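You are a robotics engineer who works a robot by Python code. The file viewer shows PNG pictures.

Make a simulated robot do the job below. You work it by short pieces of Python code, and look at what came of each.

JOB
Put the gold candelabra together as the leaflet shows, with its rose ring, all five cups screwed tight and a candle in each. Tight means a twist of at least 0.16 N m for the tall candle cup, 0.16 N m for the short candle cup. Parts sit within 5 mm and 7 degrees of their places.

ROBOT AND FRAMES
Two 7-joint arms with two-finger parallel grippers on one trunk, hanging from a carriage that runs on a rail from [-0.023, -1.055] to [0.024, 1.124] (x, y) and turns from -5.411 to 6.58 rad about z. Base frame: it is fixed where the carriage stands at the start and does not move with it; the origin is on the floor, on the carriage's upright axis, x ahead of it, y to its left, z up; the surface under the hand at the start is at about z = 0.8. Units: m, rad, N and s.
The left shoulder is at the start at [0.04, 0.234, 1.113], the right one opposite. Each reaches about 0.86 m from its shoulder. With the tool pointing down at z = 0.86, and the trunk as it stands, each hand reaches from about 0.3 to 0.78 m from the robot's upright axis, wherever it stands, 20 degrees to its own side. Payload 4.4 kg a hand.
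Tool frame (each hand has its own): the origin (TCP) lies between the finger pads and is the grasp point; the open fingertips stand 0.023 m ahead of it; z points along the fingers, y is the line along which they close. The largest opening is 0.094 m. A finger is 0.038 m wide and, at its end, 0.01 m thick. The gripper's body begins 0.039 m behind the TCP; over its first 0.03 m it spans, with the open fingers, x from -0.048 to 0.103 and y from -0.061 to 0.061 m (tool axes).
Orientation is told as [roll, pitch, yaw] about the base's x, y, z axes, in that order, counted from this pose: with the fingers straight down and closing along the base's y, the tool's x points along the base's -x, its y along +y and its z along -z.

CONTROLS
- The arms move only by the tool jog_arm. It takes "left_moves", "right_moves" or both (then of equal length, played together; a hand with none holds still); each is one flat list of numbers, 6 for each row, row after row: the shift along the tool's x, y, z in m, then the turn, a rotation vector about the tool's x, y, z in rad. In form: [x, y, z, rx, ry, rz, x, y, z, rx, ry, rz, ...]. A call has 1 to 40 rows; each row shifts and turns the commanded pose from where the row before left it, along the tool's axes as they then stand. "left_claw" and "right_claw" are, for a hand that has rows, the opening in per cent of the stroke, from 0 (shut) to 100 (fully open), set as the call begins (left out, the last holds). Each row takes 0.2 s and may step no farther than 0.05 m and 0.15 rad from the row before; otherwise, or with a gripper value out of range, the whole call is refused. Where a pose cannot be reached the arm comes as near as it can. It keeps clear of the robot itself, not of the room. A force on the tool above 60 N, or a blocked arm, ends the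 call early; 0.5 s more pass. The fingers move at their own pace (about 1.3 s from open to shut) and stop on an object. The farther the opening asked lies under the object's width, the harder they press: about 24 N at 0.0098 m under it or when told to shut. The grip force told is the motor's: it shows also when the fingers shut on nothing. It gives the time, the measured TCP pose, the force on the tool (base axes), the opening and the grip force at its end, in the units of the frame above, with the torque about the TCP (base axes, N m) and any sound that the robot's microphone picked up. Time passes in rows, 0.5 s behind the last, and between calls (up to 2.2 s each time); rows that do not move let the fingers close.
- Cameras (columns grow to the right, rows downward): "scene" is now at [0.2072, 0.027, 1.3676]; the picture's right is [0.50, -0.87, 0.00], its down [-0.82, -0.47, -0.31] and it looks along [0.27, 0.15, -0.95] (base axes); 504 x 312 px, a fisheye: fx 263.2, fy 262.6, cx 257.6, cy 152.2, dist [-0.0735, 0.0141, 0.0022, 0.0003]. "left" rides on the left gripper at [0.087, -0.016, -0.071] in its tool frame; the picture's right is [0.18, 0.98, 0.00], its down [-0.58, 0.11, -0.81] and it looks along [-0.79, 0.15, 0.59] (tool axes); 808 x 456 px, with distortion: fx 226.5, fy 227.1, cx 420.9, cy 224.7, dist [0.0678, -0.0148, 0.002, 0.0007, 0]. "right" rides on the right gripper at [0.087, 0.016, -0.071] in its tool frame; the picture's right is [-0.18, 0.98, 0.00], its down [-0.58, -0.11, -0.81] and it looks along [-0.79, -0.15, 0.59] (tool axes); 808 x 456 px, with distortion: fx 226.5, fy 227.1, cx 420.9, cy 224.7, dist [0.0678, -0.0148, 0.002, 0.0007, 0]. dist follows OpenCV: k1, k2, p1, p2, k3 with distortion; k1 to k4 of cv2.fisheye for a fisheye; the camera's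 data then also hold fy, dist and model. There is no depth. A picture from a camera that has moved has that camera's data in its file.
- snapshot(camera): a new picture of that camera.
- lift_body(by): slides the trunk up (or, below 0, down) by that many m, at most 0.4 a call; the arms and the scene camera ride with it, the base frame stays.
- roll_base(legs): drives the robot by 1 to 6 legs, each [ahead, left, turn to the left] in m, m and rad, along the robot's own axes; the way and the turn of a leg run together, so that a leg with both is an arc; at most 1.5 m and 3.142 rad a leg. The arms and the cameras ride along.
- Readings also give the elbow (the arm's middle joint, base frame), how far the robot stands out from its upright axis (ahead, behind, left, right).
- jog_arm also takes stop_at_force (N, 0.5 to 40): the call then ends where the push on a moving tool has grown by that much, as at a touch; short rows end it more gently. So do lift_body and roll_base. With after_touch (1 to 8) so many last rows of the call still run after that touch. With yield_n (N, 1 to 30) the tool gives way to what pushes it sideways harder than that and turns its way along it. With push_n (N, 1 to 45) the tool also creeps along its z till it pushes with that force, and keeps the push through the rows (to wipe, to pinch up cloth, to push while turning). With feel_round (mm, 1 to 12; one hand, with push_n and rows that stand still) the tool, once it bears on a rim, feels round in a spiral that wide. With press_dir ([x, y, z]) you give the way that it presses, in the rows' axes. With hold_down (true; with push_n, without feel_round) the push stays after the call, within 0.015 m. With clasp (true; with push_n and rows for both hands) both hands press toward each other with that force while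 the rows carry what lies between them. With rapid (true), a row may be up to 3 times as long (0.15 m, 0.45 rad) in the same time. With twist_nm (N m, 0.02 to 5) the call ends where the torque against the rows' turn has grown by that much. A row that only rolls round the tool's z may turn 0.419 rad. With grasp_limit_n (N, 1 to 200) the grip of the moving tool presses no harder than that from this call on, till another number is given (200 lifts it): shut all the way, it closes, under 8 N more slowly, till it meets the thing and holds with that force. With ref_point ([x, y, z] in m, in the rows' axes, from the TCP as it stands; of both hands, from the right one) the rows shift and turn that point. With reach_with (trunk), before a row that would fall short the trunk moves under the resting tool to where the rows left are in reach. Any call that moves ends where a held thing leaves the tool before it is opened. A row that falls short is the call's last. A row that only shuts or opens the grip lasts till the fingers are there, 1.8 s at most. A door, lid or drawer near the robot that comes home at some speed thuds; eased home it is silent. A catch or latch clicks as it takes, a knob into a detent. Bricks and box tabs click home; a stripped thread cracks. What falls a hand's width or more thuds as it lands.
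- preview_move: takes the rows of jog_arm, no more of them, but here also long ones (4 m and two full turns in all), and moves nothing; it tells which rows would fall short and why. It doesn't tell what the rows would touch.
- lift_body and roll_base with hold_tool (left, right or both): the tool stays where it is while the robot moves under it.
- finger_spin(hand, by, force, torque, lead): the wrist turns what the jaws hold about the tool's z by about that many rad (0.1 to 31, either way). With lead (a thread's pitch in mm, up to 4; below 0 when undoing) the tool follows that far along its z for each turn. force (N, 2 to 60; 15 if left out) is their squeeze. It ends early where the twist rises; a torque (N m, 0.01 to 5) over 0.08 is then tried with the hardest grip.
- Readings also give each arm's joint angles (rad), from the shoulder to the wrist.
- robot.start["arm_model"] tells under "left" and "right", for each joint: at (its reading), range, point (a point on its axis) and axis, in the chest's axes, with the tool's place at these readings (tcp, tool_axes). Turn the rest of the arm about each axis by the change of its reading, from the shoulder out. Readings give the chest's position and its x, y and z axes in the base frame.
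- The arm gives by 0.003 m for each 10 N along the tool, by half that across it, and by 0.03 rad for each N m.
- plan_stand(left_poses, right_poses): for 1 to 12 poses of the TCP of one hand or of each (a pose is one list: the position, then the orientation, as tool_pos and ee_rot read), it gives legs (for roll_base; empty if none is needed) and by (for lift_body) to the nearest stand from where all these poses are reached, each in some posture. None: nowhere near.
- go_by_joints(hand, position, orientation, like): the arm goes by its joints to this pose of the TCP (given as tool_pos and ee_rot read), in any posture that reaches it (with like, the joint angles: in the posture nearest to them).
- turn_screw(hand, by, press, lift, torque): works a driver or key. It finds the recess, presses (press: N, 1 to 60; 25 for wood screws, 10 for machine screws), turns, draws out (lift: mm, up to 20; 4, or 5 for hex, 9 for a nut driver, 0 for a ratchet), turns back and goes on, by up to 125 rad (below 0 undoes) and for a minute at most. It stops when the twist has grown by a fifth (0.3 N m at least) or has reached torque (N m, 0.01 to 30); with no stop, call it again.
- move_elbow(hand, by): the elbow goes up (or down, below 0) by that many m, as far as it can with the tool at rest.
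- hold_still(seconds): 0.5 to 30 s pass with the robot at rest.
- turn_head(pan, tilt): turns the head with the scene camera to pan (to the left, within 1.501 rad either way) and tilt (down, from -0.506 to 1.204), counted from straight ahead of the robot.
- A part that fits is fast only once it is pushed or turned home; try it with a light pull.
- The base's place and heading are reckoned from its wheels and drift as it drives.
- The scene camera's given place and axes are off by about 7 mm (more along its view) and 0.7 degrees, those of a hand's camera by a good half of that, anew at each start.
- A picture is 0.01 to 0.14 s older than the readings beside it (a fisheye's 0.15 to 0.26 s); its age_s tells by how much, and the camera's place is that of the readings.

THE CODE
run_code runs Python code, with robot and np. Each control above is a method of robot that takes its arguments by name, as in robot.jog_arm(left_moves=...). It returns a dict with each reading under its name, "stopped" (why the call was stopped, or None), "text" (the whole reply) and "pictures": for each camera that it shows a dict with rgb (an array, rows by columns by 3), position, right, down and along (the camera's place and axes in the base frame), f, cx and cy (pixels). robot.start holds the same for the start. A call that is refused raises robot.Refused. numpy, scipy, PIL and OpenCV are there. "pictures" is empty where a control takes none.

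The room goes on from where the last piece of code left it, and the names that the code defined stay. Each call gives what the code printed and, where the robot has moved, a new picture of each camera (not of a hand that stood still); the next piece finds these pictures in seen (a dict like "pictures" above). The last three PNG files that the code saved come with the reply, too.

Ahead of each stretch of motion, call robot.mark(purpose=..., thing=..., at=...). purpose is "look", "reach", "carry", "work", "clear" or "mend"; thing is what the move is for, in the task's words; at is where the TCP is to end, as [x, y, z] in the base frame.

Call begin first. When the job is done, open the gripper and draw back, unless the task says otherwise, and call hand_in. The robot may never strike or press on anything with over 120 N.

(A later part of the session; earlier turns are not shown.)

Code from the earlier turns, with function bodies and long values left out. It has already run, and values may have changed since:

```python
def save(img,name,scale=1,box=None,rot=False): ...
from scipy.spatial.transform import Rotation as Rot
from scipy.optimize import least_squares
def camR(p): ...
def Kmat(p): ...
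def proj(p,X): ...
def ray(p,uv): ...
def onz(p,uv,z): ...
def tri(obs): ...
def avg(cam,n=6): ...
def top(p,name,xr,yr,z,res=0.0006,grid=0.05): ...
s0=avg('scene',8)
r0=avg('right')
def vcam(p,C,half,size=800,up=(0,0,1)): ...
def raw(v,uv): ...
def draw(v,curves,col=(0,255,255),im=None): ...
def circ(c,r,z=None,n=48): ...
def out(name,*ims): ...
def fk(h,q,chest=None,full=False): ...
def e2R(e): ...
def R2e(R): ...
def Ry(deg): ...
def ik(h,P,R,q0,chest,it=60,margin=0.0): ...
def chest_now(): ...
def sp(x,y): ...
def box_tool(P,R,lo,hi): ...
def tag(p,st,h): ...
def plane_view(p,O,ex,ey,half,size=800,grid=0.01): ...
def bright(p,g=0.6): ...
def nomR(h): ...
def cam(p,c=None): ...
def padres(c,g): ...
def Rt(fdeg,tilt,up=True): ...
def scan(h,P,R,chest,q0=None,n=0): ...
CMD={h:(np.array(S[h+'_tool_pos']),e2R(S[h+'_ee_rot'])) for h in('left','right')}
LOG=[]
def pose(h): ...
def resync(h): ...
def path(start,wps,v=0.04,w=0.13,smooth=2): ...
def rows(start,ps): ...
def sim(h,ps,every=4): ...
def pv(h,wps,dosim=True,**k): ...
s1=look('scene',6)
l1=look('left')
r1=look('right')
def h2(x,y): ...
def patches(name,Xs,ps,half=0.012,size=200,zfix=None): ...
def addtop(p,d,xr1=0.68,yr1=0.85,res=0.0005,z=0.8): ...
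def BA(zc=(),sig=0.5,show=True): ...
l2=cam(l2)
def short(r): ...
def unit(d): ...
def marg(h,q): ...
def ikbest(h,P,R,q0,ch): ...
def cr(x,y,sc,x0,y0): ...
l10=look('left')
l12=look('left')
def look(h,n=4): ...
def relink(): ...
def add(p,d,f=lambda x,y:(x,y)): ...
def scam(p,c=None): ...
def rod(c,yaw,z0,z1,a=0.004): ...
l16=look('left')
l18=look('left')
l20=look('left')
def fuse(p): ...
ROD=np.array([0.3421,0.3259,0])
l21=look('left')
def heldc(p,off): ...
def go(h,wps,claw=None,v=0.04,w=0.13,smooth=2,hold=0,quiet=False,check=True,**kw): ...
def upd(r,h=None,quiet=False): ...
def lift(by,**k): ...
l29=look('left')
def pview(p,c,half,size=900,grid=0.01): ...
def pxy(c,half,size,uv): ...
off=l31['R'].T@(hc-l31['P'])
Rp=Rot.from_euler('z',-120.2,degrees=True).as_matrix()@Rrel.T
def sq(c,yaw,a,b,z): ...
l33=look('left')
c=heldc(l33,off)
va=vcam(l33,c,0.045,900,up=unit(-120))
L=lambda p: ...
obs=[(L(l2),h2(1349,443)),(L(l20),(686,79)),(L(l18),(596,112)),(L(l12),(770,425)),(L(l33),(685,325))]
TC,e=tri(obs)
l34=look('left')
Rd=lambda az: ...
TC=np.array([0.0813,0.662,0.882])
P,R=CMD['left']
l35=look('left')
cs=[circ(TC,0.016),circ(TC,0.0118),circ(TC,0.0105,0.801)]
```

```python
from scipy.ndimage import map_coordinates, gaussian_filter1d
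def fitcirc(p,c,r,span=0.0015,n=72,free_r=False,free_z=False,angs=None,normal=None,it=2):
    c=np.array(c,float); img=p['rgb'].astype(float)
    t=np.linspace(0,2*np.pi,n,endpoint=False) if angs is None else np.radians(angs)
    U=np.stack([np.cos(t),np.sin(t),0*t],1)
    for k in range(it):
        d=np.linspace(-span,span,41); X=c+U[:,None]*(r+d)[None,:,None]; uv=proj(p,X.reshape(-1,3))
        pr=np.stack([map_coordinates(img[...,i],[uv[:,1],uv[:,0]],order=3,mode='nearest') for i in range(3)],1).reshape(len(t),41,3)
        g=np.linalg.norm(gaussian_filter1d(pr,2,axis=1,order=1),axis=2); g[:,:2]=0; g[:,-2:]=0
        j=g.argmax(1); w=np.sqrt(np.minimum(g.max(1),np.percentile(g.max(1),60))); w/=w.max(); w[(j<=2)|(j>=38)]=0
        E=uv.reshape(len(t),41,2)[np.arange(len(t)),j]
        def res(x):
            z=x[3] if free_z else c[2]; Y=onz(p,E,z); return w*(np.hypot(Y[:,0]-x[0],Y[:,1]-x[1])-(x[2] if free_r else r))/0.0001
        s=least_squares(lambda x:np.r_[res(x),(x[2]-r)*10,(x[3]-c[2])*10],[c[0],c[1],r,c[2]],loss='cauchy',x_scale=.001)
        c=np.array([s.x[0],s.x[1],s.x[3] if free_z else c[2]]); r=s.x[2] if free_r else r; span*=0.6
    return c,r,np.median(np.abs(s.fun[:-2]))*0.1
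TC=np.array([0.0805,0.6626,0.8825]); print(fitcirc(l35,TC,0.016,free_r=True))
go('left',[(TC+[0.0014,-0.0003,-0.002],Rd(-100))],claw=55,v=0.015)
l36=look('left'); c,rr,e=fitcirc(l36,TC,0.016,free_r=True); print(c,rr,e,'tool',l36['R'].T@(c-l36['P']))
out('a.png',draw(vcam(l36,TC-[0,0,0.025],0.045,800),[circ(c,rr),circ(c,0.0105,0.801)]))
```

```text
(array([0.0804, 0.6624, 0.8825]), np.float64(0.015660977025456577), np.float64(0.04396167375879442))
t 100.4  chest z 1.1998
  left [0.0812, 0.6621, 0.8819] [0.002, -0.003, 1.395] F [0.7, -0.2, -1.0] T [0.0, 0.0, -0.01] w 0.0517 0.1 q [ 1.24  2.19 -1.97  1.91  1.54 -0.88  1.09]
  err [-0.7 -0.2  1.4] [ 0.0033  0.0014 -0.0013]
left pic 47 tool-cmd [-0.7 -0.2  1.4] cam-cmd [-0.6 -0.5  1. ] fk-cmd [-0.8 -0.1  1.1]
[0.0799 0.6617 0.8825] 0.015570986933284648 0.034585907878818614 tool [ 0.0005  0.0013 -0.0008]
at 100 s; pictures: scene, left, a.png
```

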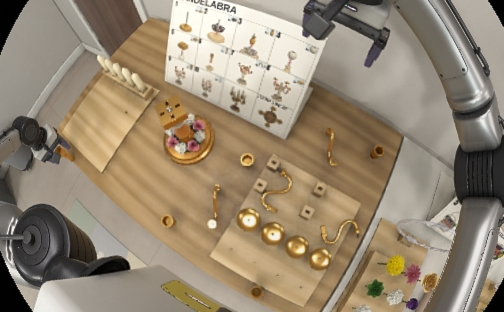

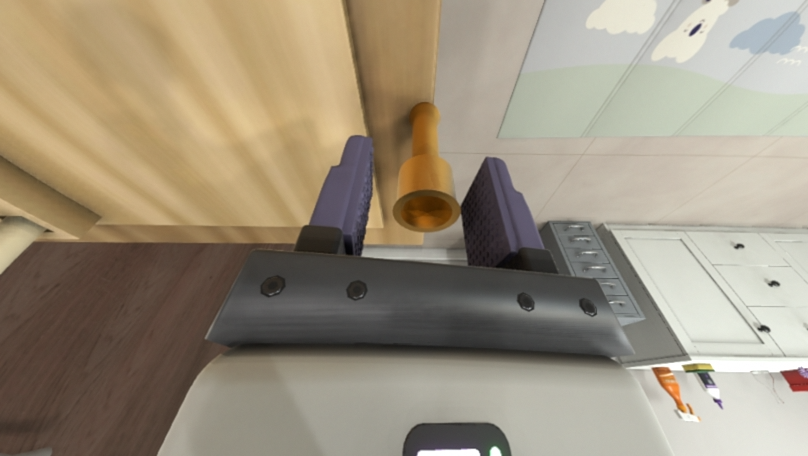

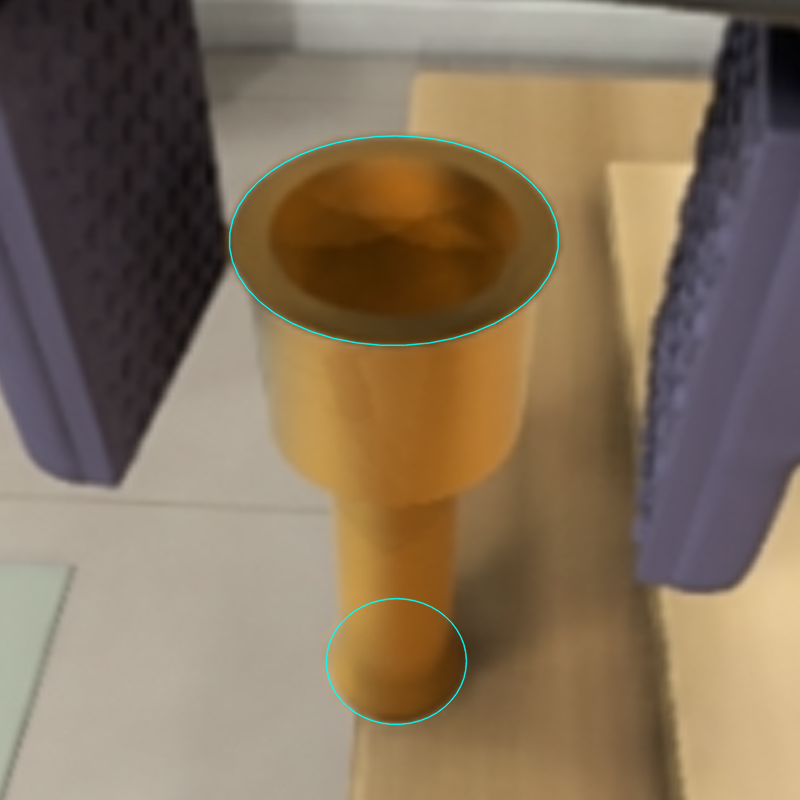

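```python
P,R=CMD['left']
go('left',[(P+R@[0.0003,0.001,0],R)],claw=0,smooth=0,hold=4,grasp_limit_n=24)
l37=look('left'); c,rr,e=fitcirc(l37,TC,0.0156,free_r=False,angs=np.r_[30:130:4,210:310:4]); print(c,rr,e,'tool',l37['R'].T@(c-l37['P']))
out('a.png',draw(vcam(l37,TC-[0,0,0.025],0.045,800),[circ(c,rr),circ(c,0.0105,0.801)]))
```

```text
t 101.5  chest z 1.1998
  left [0.0798, 0.662, 0.8822] [0.0, -0.003, 1.395] F [-0.2, -0.2, -1.0] T [0.0, 0.02, 0.01] w 0.03 24.1 q [ 1.24  2.2  -1.97  1.91  1.53 -0.88  1.09]
  err [-1.1 -0.2  1.7] [ 0.003  -0.0005 -0.0013]
left pic 48 tool-cmd [-1.1 -0.2  1.7] cam-cmd [ 1.  -1.3  1.4] fk-cmd [-1.  -0.8  1.1]
[0.0813 0.6624 0.8825] 0.0156 0.12025923909668196 tool [-0.0011 -0.0002 -0.0005]
at 102 s; pictures: scene, left, a.png
```

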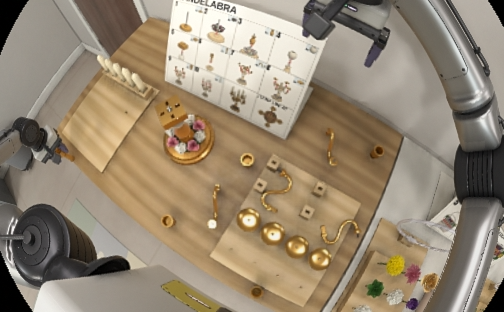

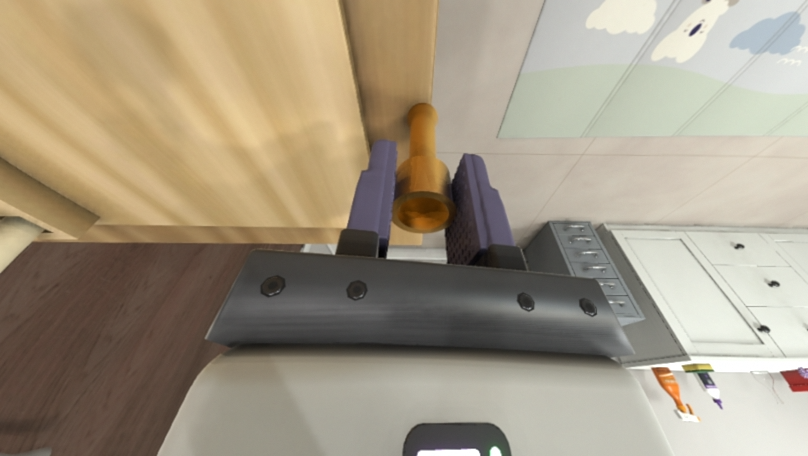

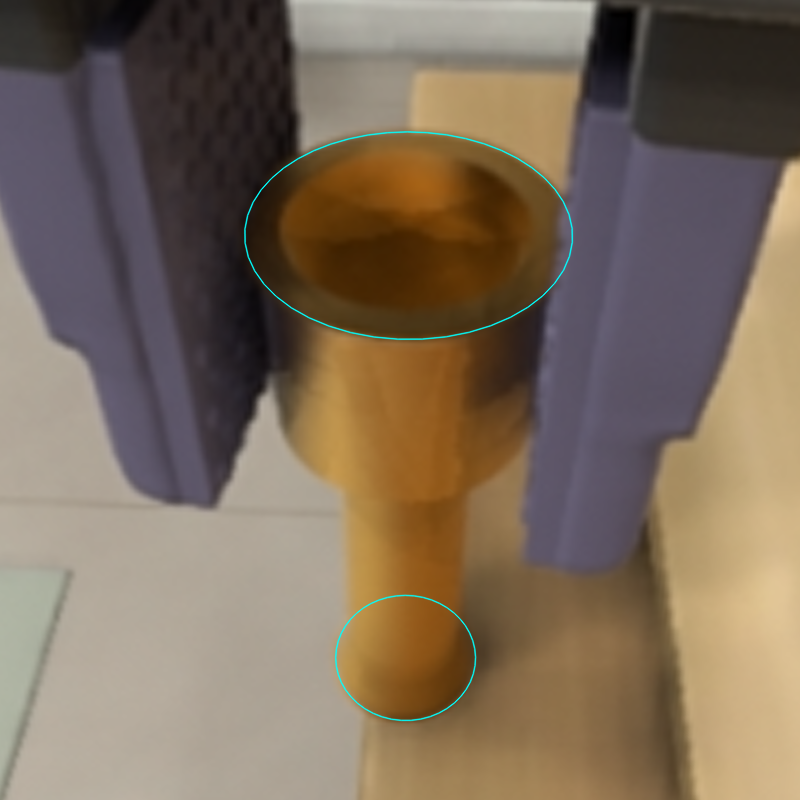

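```python
st=onz(l34,proj(l34,pxy(ROD+[0,0,0.974],0.04,800,(342,399))),0.987)[0]; print('stud',st)
ROD=np.array([0.3417,0.3265,0]); Rc=Rd(-80)
robot.mark(purpose='carry',thing='tall candle cup',at=[0.342,0.3265,1.062])
P,R=CMD['left']
go('left',[(P+[0.003,0,0.07],R,0.025),([0.24,0.47,1.09],Rd(-88)),(ROD+[0,0.001,1.11],Rc),(ROD+[0,0.001,1.082],Rc,0.012)],v=0.035)
l38=look('left'); s9=look('scene')
foot=l38['P']+l38['R']@[0,0,0.082]; rim=l38['P']+l38['R']@[0,0,-0.0005]; print(foot)
va=vcam(l38,ROD+[0,0,0.99],0.045,900); cs=[sq(ROD,-30,.029,.029,0.974),circ(ROD,0.0021,0.987)]; c2=[circ(foot,0.0105),circ(foot,0.0105,foot[2]+0.004),circ(rim,0.0156)]
vb=vcam(scam(s9),ROD+[0,0,1.01],0.06,900)
out('a.png',draw(va,c2,(255,0,0),draw(va,cs)),draw(vb,c2,(255,0,0),draw(vb,cs)))
```

```text
stud [0.3418 0.3268 0.987 ]
t 106.0  chest z 1.1997
  left [0.3418, 0.3256, 1.0829] [0.001, -0.002, 1.747] F [0.3, 0.7, 0.2] T [0.0, 0.03, -0.03] w 0.03 24.2 q [ 1.09  1.28 -0.87  2.39  1.66 -1.83  2.82]
  err [ 0.1 -1.9  0.9] [0.0018 0.0013 0.0017]
left pic 49 tool-cmd [ 0.1 -1.9  0.9] cam-cmd [-1.  -2.3  0.5] fk-cmd [-2.3 -2.6  1.2]
[0.341  0.3256 1.0007]
at 106 s; pictures: scene, left, a.png
```

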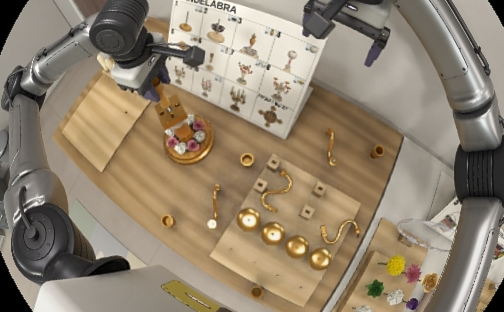

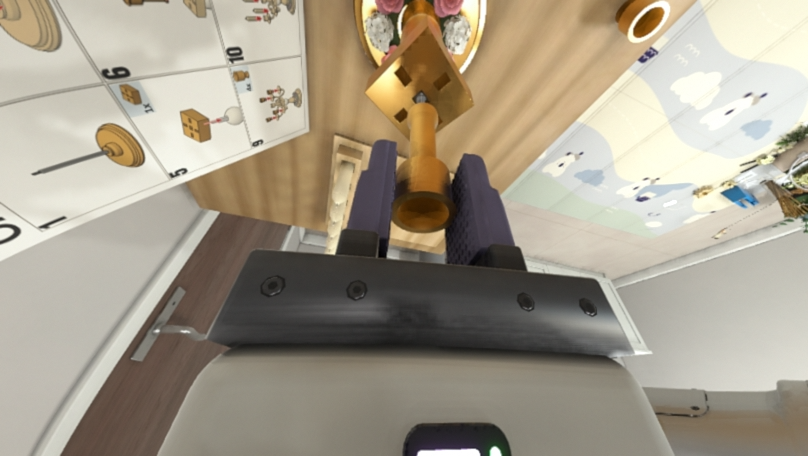

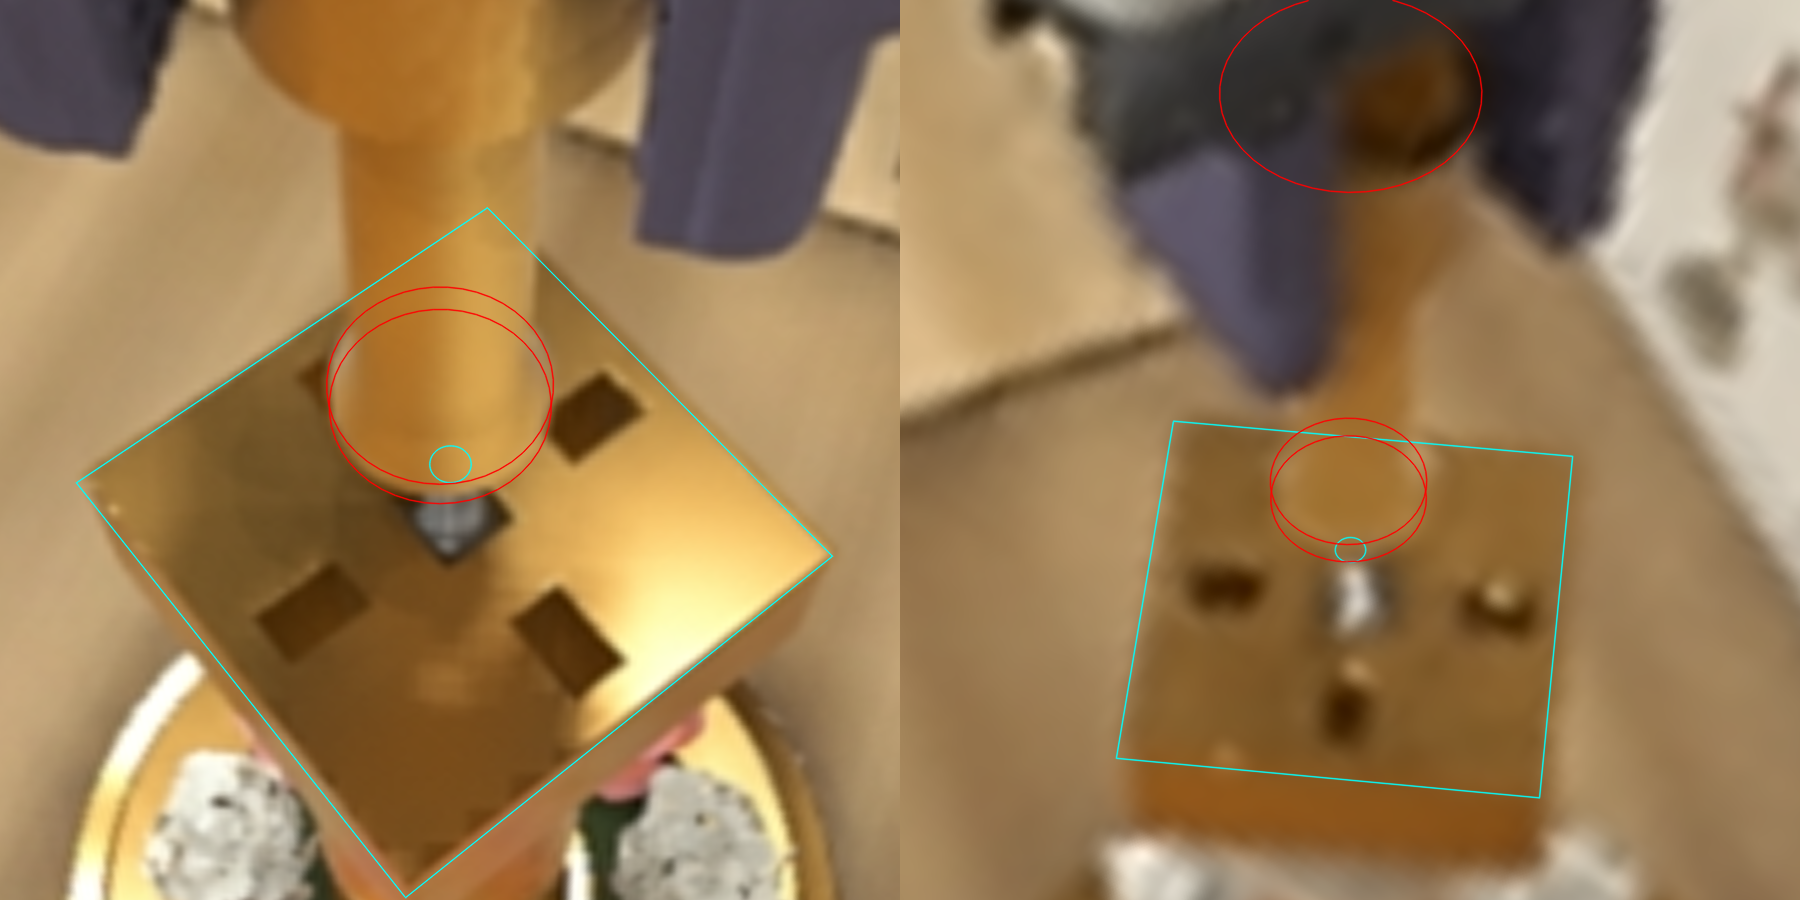

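```python
P=CMD['left'][0]+[0.0008,0.001,0]
r=go('left',[([P[0],P[1],1.078],Rc),([P[0],P[1],1.052],Rc)],v=0.003,smooth=0,stop_at_force=3)
l39=look('left')
def showcup(p,L_,c0,name='a.png'):
    foot=p['P']+p['R']@[0,0,L_]; print('foot',foot,'minus stud',np.round(1000*(foot-c0),1))
    va=vcam(p,c0+[0,0,0.0],0.04,800); cs=[sq(ROD,-30,.029,.029,0.974)]; c2=[circ(foot,0.01),circ(foot,0.01,foot[2]+0.004)]
    out(name,draw(va,c2,(255,0,0),draw(va,cs)))
showcup(l39,0.082,ROD+[0,0,0.987])
```

```text
t 107.8 STOP stopped in row 7 (left hand): the force on the tool changed by as much as was asked; the commanded pose now li chest z 1.1996
  left [0.3413, 0.327, 1.0688] [0.001, -0.002, 1.745] F [-0.1, -0.3, 0.3] T [-0.03, -0.01, 0.0] w 0.03 24.1 q [ 1.06  1.29 -0.88  2.4   1.63 -1.81  2.8 ]
  err [-1.2 -1.5  0. ] [ 0.0018  0.0013 -0.0003]
left pic 51 tool-cmd [-1.2 -1.5  0. ] cam-cmd [-0.8 -1.4  1.8] fk-cmd [-2.8 -2.3  2. ]
foot [0.3414 0.3272 0.9877] minus stud [-0.3  0.7  0.7]
at 108 s; pictures: scene, left, a.png
```

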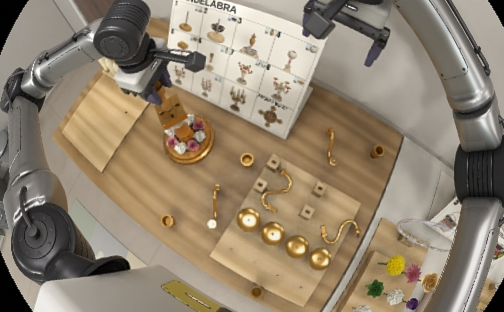

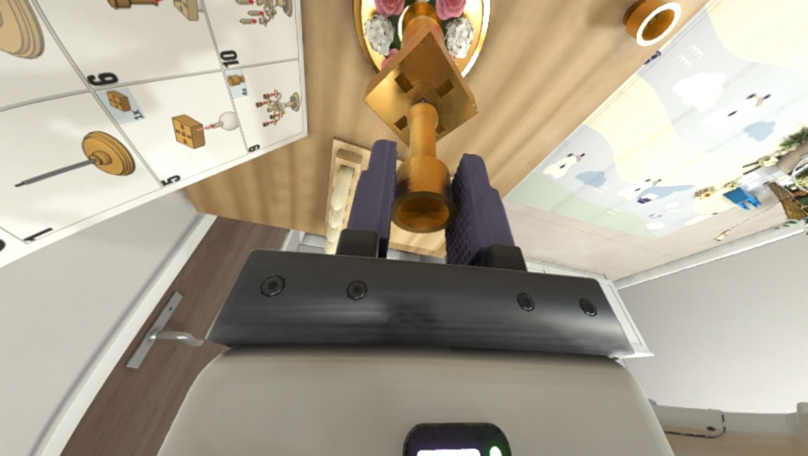

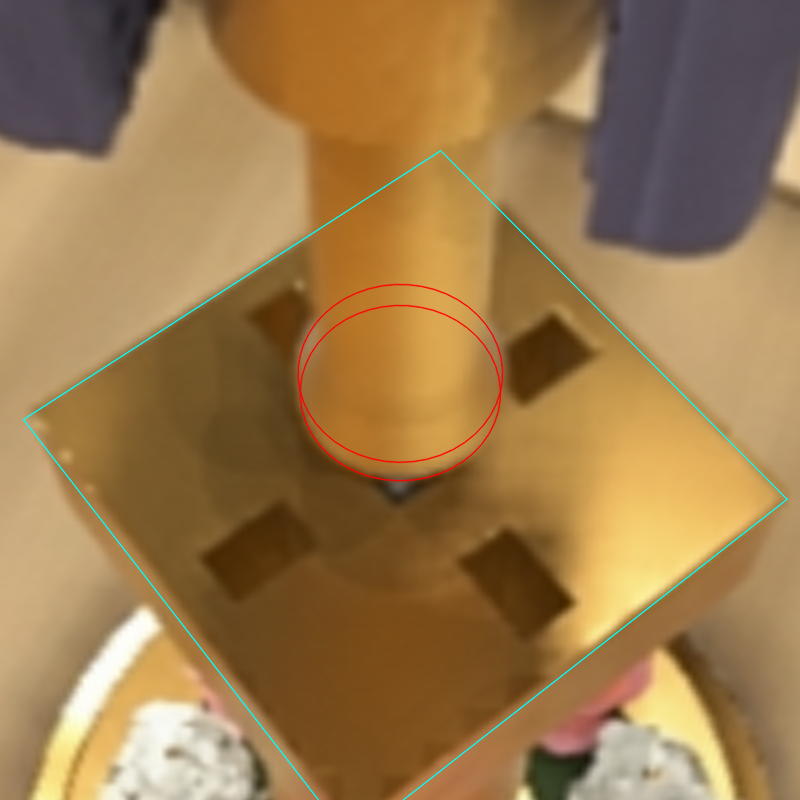

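```python
robot.mark(purpose='work',thing='tall candle cup',at=[0.342,0.3268,1.057])
def twist(h,ang,step=0.4,dz=0.0,**kw):
    n=int(np.ceil(abs(ang)/step)); rw=[0,0,dz/n,0,0,ang/n]*n
    r=robot.jog_arm(**{h+'_moves':rw},**kw); upd(r,h)
    P,R=CMD[h]
    if r['stopped']:
        M=R.T@pose(h)[1]; a=np.arctan2(M[1,0],M[0,0])
    else: a=ang
    P=P+R[:,2]*dz
    if r['stopped'] or 'push_n' in kw: P=np.array([P[0],P[1],pose(h)[0][2]])
    CMD[h]=(P,R@Rot.from_rotvec([0,0,a]).as_matrix()); return r
print(robot.preview_move(left_moves=[0,0,0,0,0,0.4]*13)['text'])
r=twist('left',5.2,push_n=4,twist_nm=0.15)
l40=look('left'); showcup(l40,0.082,ROD+[0,0,0.987])
```

```text
every row is in reach
t 111.5  chest z 1.1986
  left [0.3418, 0.3271, 1.0604] [-0.003, -0.001, 2.82] F [3.0, -2.7, 1.9] T [-0.03, 0.03, 0.02] w 0.0299 23.9 q [ 0.96  1.27 -0.79  2.4   1.59 -1.83 -2.41]
left pic 52 tool-cmd [-0.7 -1.4  0. ] cam-cmd [ 0.1 -0.6  0.1] fk-cmd [-0.1 -3.1  0.1]
foot [0.3423 0.3277 0.9785] minus stud [ 0.6  1.2 -8.5]
at 111 s; pictures: scene, left, a.png
```

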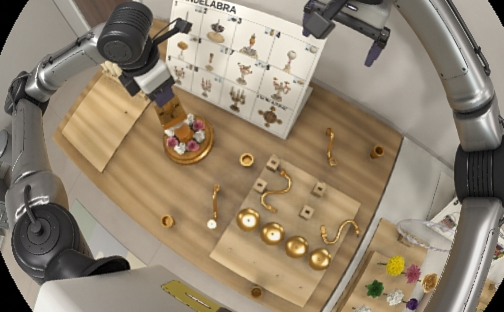

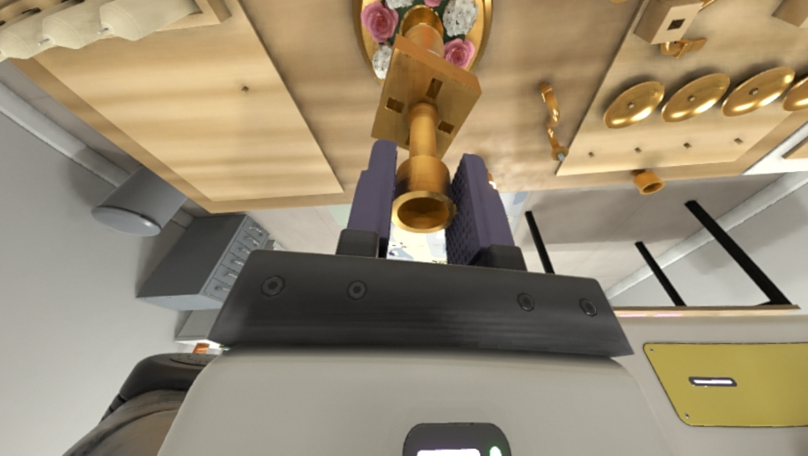

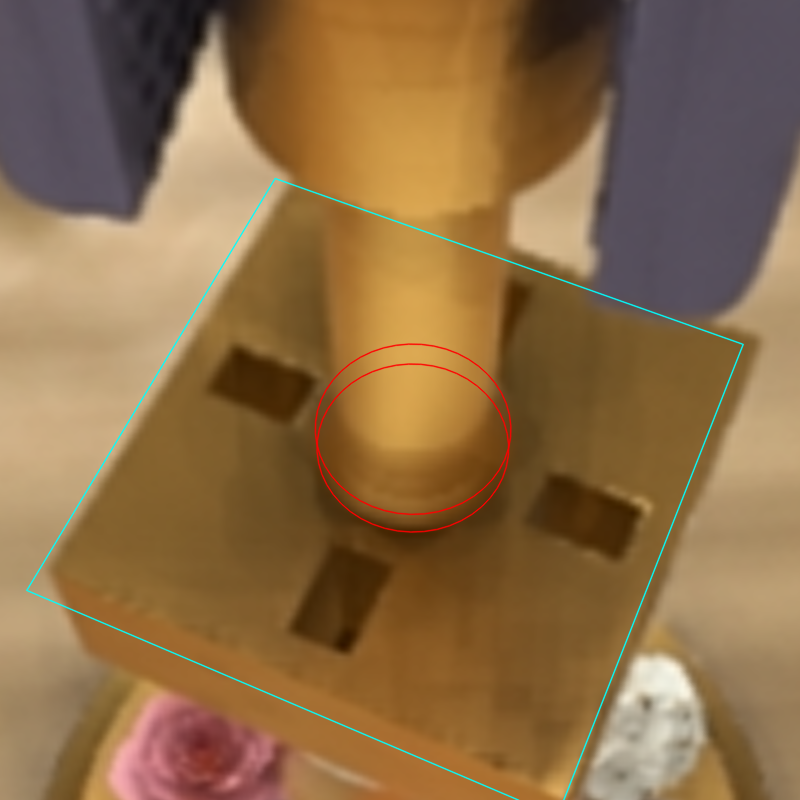

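```python
P,R=CMD['left']
go('left',[(P+[0.001,-0.0013,0],R)],claw=44,smooth=0,hold=1)
def rimfit(p,c0,r=0.0156,**k):
    c,rr,e=fitcirc(p,c0,r,span=0.003,it=3,**k); t=p['R'].T@(c-p['P']); print('rim',c,round(rr,4),round(e,3),'in tool',np.round(t*1000,1)); return c
l41=look('left'); c=rimfit(l41,[0.3418,0.3268,1.0608],free_r=True)
r=twist('left',-2.6); l42=look('left'); c=rimfit(l42,[0.3418,0.3268,1.0608],free_r=True)
r=twist('left',-2.6); l43=look('left'); c=rimfit(l43,[0.3418,0.3268,1.0608],free_r=True)
cs=[sq(ROD,-30,.029,.029,0.974),circ(ROD,0.0156,1.0608),circ(ROD,0.01,0.9785)]
out('a.png',*[draw(vcam(p,ROD+[0,0,1.02],0.06,600),cs) for p in(l41,l42,l43)])
save(l42['rgb'],'b.png',2,(0,0,808,270),True)
```

```text
t 112.2  chest z 1.1984
  left [0.3414, 0.326, 1.0593] [-0.004, 0.001, 2.825] F [-0.2, -0.7, 0.0] T [0.0, 0.0, -0.01] w 0.0419 0.1 q [ 0.95  1.27 -0.79  2.4   1.59 -1.82 -2.4 ]
  err [-2.1 -1.2 -1.1] [ 0.0035 -0.0022 -0.0035]
left pic 53 tool-cmd [-2.1 -1.2 -1.1] cam-cmd [-2.5 -1.9 -2. ] fk-cmd [-2.5 -1.4 -1.6]
rim [0.3422 0.3265 1.0608] 0.0157 0.101 in tool [ 0.7 -1.1 -1.9]
t 114.1  chest z 1.1985
  left [0.3404, 0.3258, 1.0597] [0.0, 0.0, -0.854] F [0.0, 0.3, -0.7] T [0.03, -0.01, 0.0] w 0.0419 0.1 q [ 0.94  1.26 -0.77  2.4   1.58 -1.83  0.21]
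left pic 54 tool-cmd [-3.1 -1.4 -0.7] cam-cmd [-1.1 -1.2 -1.4] fk-cmd [-1.7 -1.  -1.6]
rim [0.341  0.3266 1.0608] 0.0159 0.093 in tool [ 0.8  0.2 -1.5]
t 116.1  chest z 1.1982
  left [0.3407, 0.3255, 1.0598] [0.002, -0.002, 1.745] F [0.6, 0.4, -1.0] T [-0.01, 0.02, 0.02] w 0.0419 0.1 q [ 0.96  1.27 -0.79  2.4   1.59 -1.82  2.8 ]
left pic 55 tool-cmd [-2.8 -1.7 -0.6] cam-cmd [-0.3 -1.4 -0.7] fk-cmd [-1.5 -0.9 -1.3]
rim [0.341  0.3273 1.0608] 0.0159 0.056 in tool [-1.8  0.7 -1. ]
at 116 s; pictures: scene, left, a.png, b.png
```

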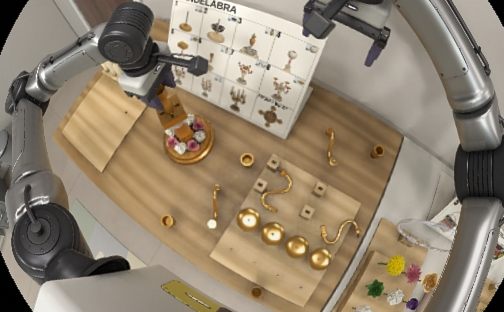

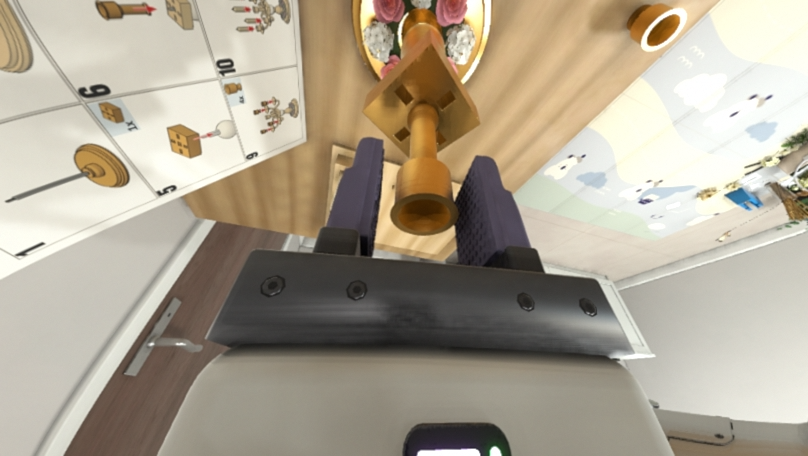

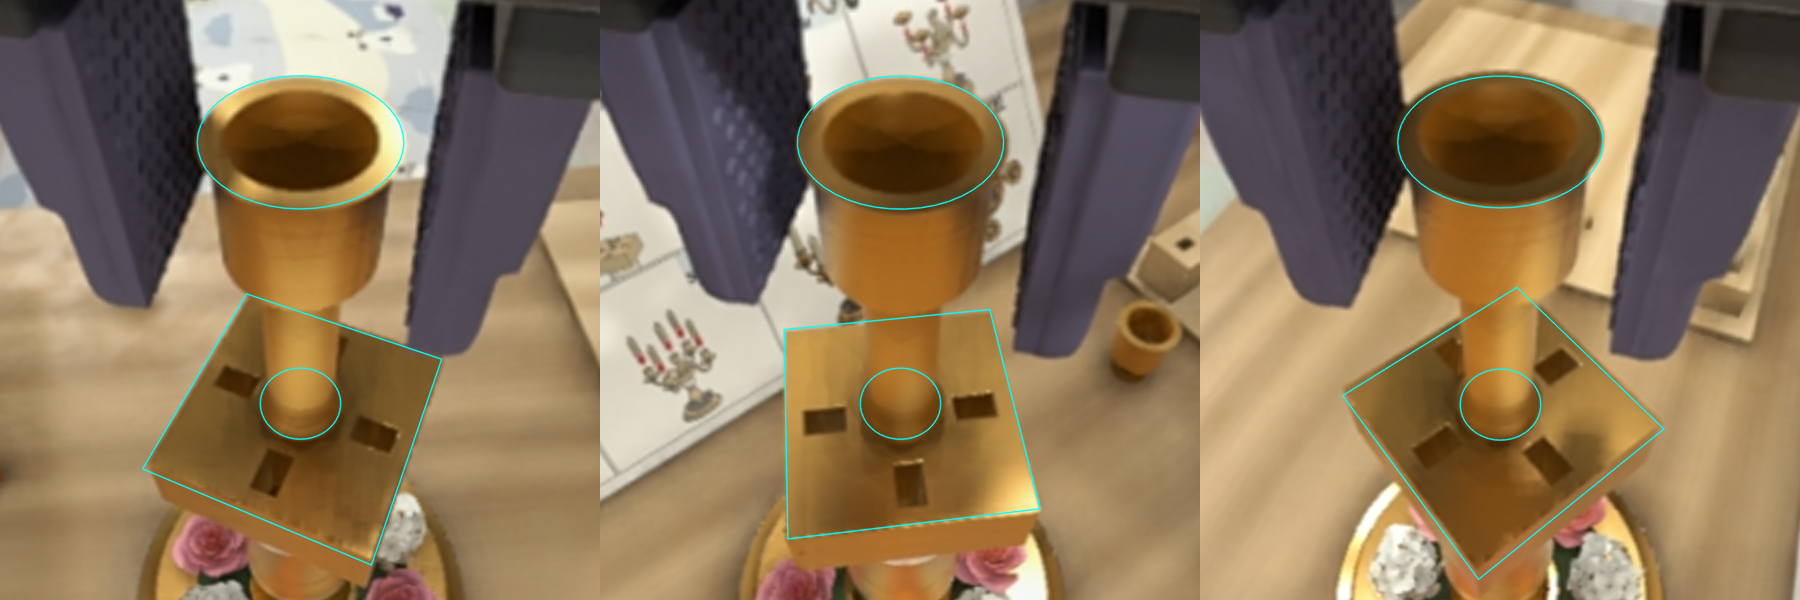

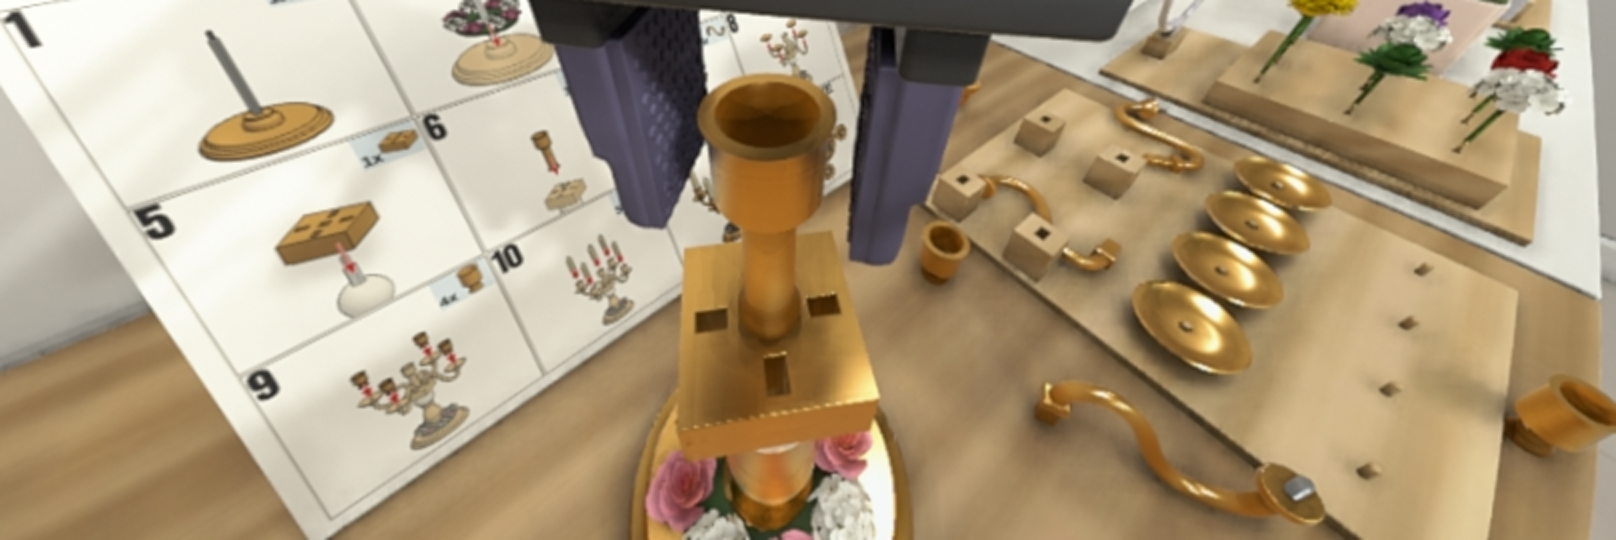

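```python
P,R=CMD['left']
go('left',[(P+[0,0.001,0],R)],claw=0,smooth=0,hold=3,grasp_limit_n=12)
l44=look('left')
r=twist('left',5.2,push_n=3,twist_nm=0.1)
l45=look('left')
def hubfit(p,pts=None,c0=None):
    pass
cs=[sq(ROD,-30,.029,.029,0.974),circ(ROD,0.01,0.974)]
out('a.png',*[draw(vcam(p,ROD+[0,0,0.98],0.04,600),cs) for p in(l44,l41,l45)])
```

```text
t 116.9  chest z 1.1982
  left [0.3401, 0.3254, 1.0598] [0.004, -0.002, 1.745] F [0.0, 0.3, 1.1] T [0.0, 0.01, -0.07] w 0.0304 8.5 q [ 0.96  1.27 -0.79  2.4   1.59 -1.82  2.81]
  err [-3.4 -2.8 -0.6] [ 0.0013  0.0043 -0.0003]
left pic 56 tool-cmd [-3.4 -2.8 -0.6] cam-cmd [-0.9 -2.6 -0.7] fk-cmd [-2.1 -2.1 -1.4]
t 120.5  chest z 1.1982
  left [0.3429, 0.3265, 1.0581] [-0.005, 0.001, 2.824] F [0.1, 1.5, 2.7] T [-0.02, 0.02, 0.02] w 0.0304 12.3 q [ 0.91  1.26 -0.74  2.4   1.58 -1.84 -2.4 ]
left pic 57 tool-cmd [-0.6 -1.7  0. ] cam-cmd [-0.2 -2.2 -0. ] fk-cmd [-0.8 -1.2  0.1]
at 120 s; pictures: scene, left, a.png
```

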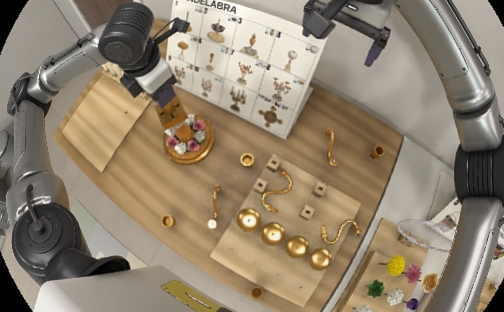

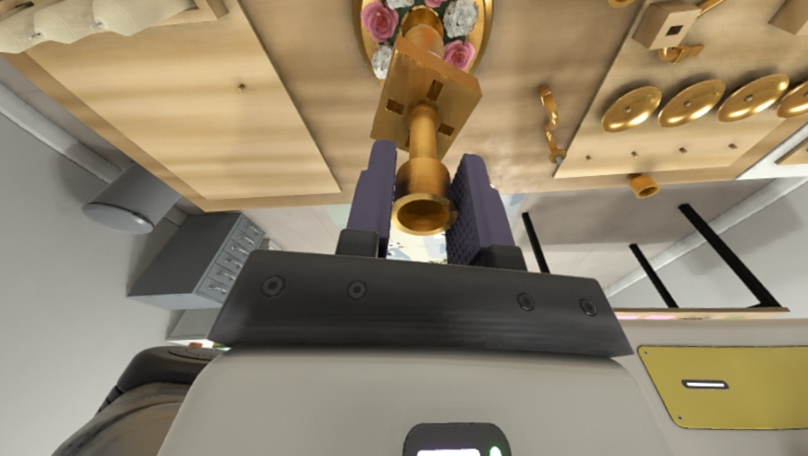

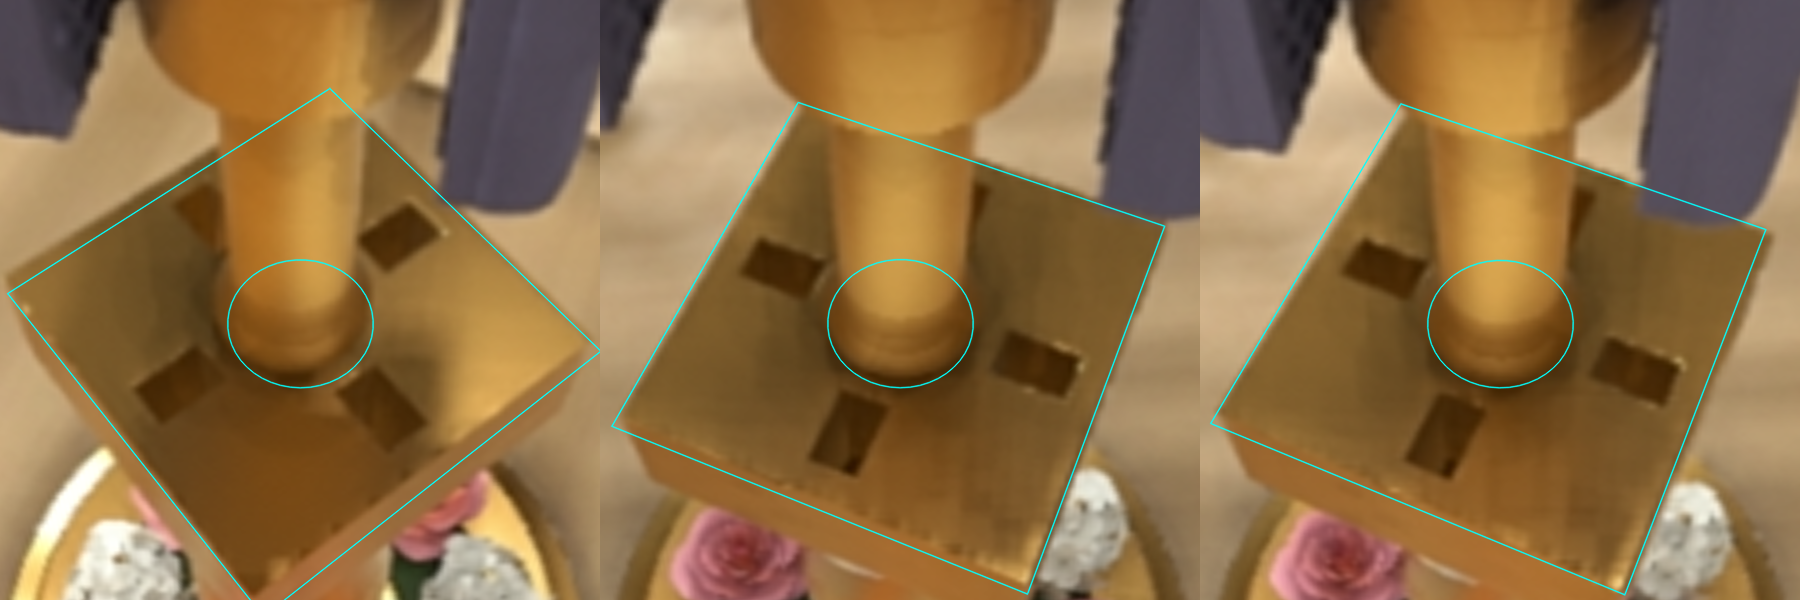

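```python
r=robot.finger_spin(hand='left',by=28,force=15,torque=0.22,lead=1.0); upd(r,'left'); print(r['text'])
resync('left'); l46=look('left'); c=rimfit(l46,[0.3418,0.3268,1.0565],free_r=True)
cs=[sq(ROD,-30,.029,.029,0.974),circ(ROD,0.01,0.974),circ(ROD,0.0158,1.0565)]
out('a.png',draw(vcam(l46,ROD+[0,0,1.01],0.06,900),cs))
```

```text
t 184.7 STOP the twist at the wrist rose to the torque asked for chest z 1.1982
  left [0.3428, 0.3257, 1.0549] [-0.002, 0.007, -0.744] F [-0.5, -0.2, 1.0] T [0.01, -0.02, -0.05] w 0.0467 0.0 q [ 0.83  1.23 -0.66  2.4   1.56 -1.88  0.31]
  >> fingers rolled: 12.793 | strokes: 7 | stopped: the twist at the wrist rose to the torque asked for
time: 184.7
left_tool_pos: [0.3428, 0.3257, 1.0549]
left_ee_rot: [-0.002, 0.007, -0.744]
left_ft_force: [-0.5, -0.2, 1.0]
left_mean force: [0.12, -0.22, 0.2]
left_torque: [0.01, -0.02, -0.05]
left_gripper_width: 0.0467
left_gripper_force: 0.0
left_joint angles: [0.831, 1.23, -0.66, 2.395, 1.564, -1.881, 0.312]
left_elbow: [0.1624, 0.5808, 1.1241]
right_tool_pos: [0.5132, 0.0609, 1.1858]
right_ee_rot: [0.002, 0.0, 0.001]
right_ft_force: [0.3, 0.1, -0.1]
right_mean force: [-0.04, -0.06, 0.23]
right_torque: [0.01, 0.0, -0.01]
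right_gripper_width: 0.0939
right_gripper_force: 0.1
right_joint angles: [1.576, 0.04, -1.134, 1.395, 1.494, -2.002, 1.339]
right_elbow: [0.4121, -0.2197, 1.2133]
trunk travel left (down, up): [-0.336, 0.434]
robot x, y, heading: [-0.001, 0.0004, -0.005]
stands out: [0.562, 0.094, 0.659, 0.304]
chest position: [-0.0003, 0.0003, 1.1982]
chest axes: [[1.0, 0.0, 0.0], [0.0, 1.0, 0.0], [0.0, 0.0, 1.0]]
head pan, tilt: [0.52, 1.253]
fingers rolled: 12.793
strokes: 7
stopped: the twist at the wrist rose to the torque asked for
left pic 58 tool-cmd [0. 0. 0.] cam-cmd [-1.   0.8 -0.8] fk-cmd [-1.5  1.2 -0.6]
rim [0.3433 0.3275 1.0565] 0.0145 0.384 in tool [ 0.3  1.7 -2. ]
at 185 s; pictures: scene, left, a.png
```

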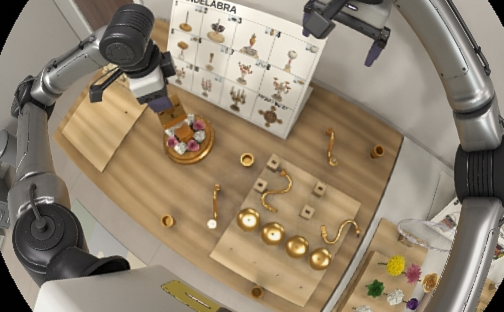

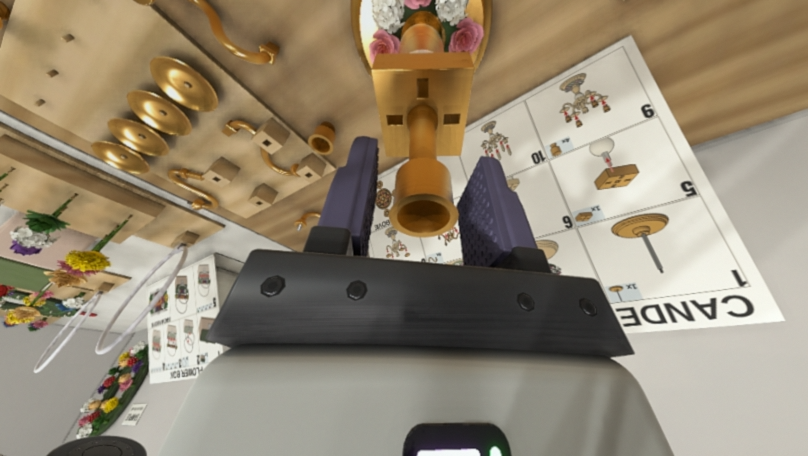

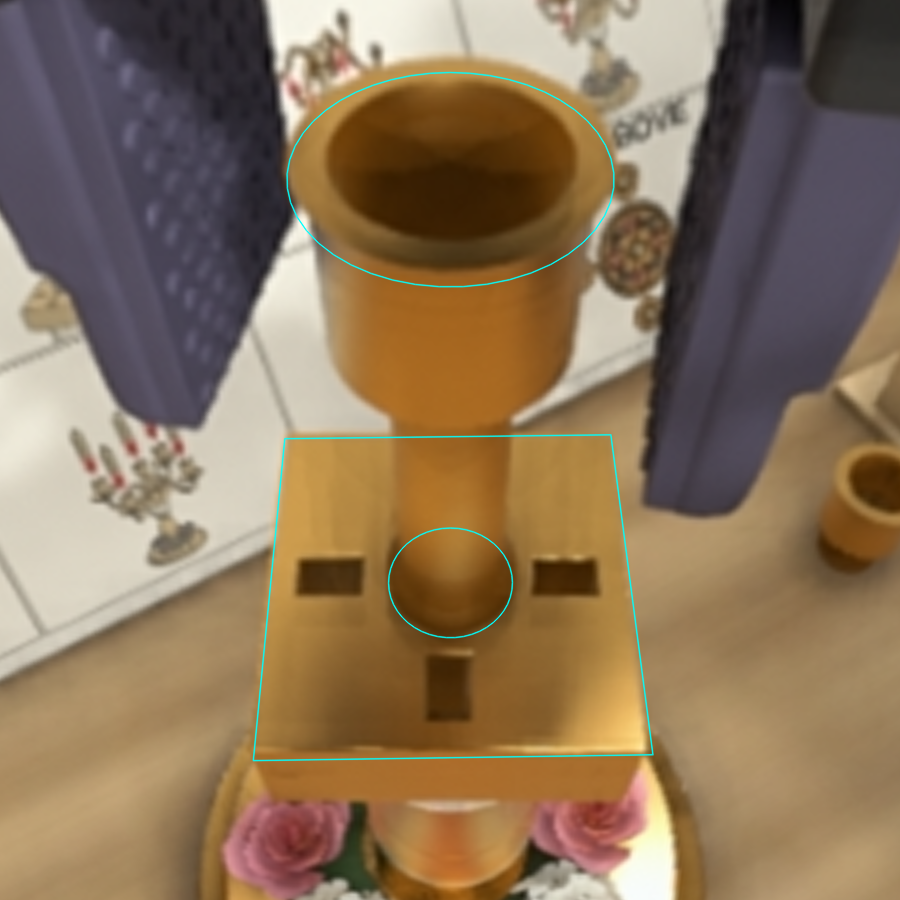

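```python
sc0=scam(s0)
top(sc0,'a.png',(0.14,0.62),(-0.25,0.25),0.815,res=0.0004,grid=0.02*2.5)
A3=np.array([0.335,0.042,0.815])
out('b.png',pview(L(l21),A3,0.08,800,0.02),pview(L(l46),A3,0.08,800,0.02))
A1=np.array([0.225,0.165,0.82])
out('c.png',vcam(L(l16),A1,0.07,600),vcam(L(l42),A1,0.07,600),vcam(L(l29),A1,0.07,600))
```

```text
at 185 s; pictures: a.png, b.png, c.png
```

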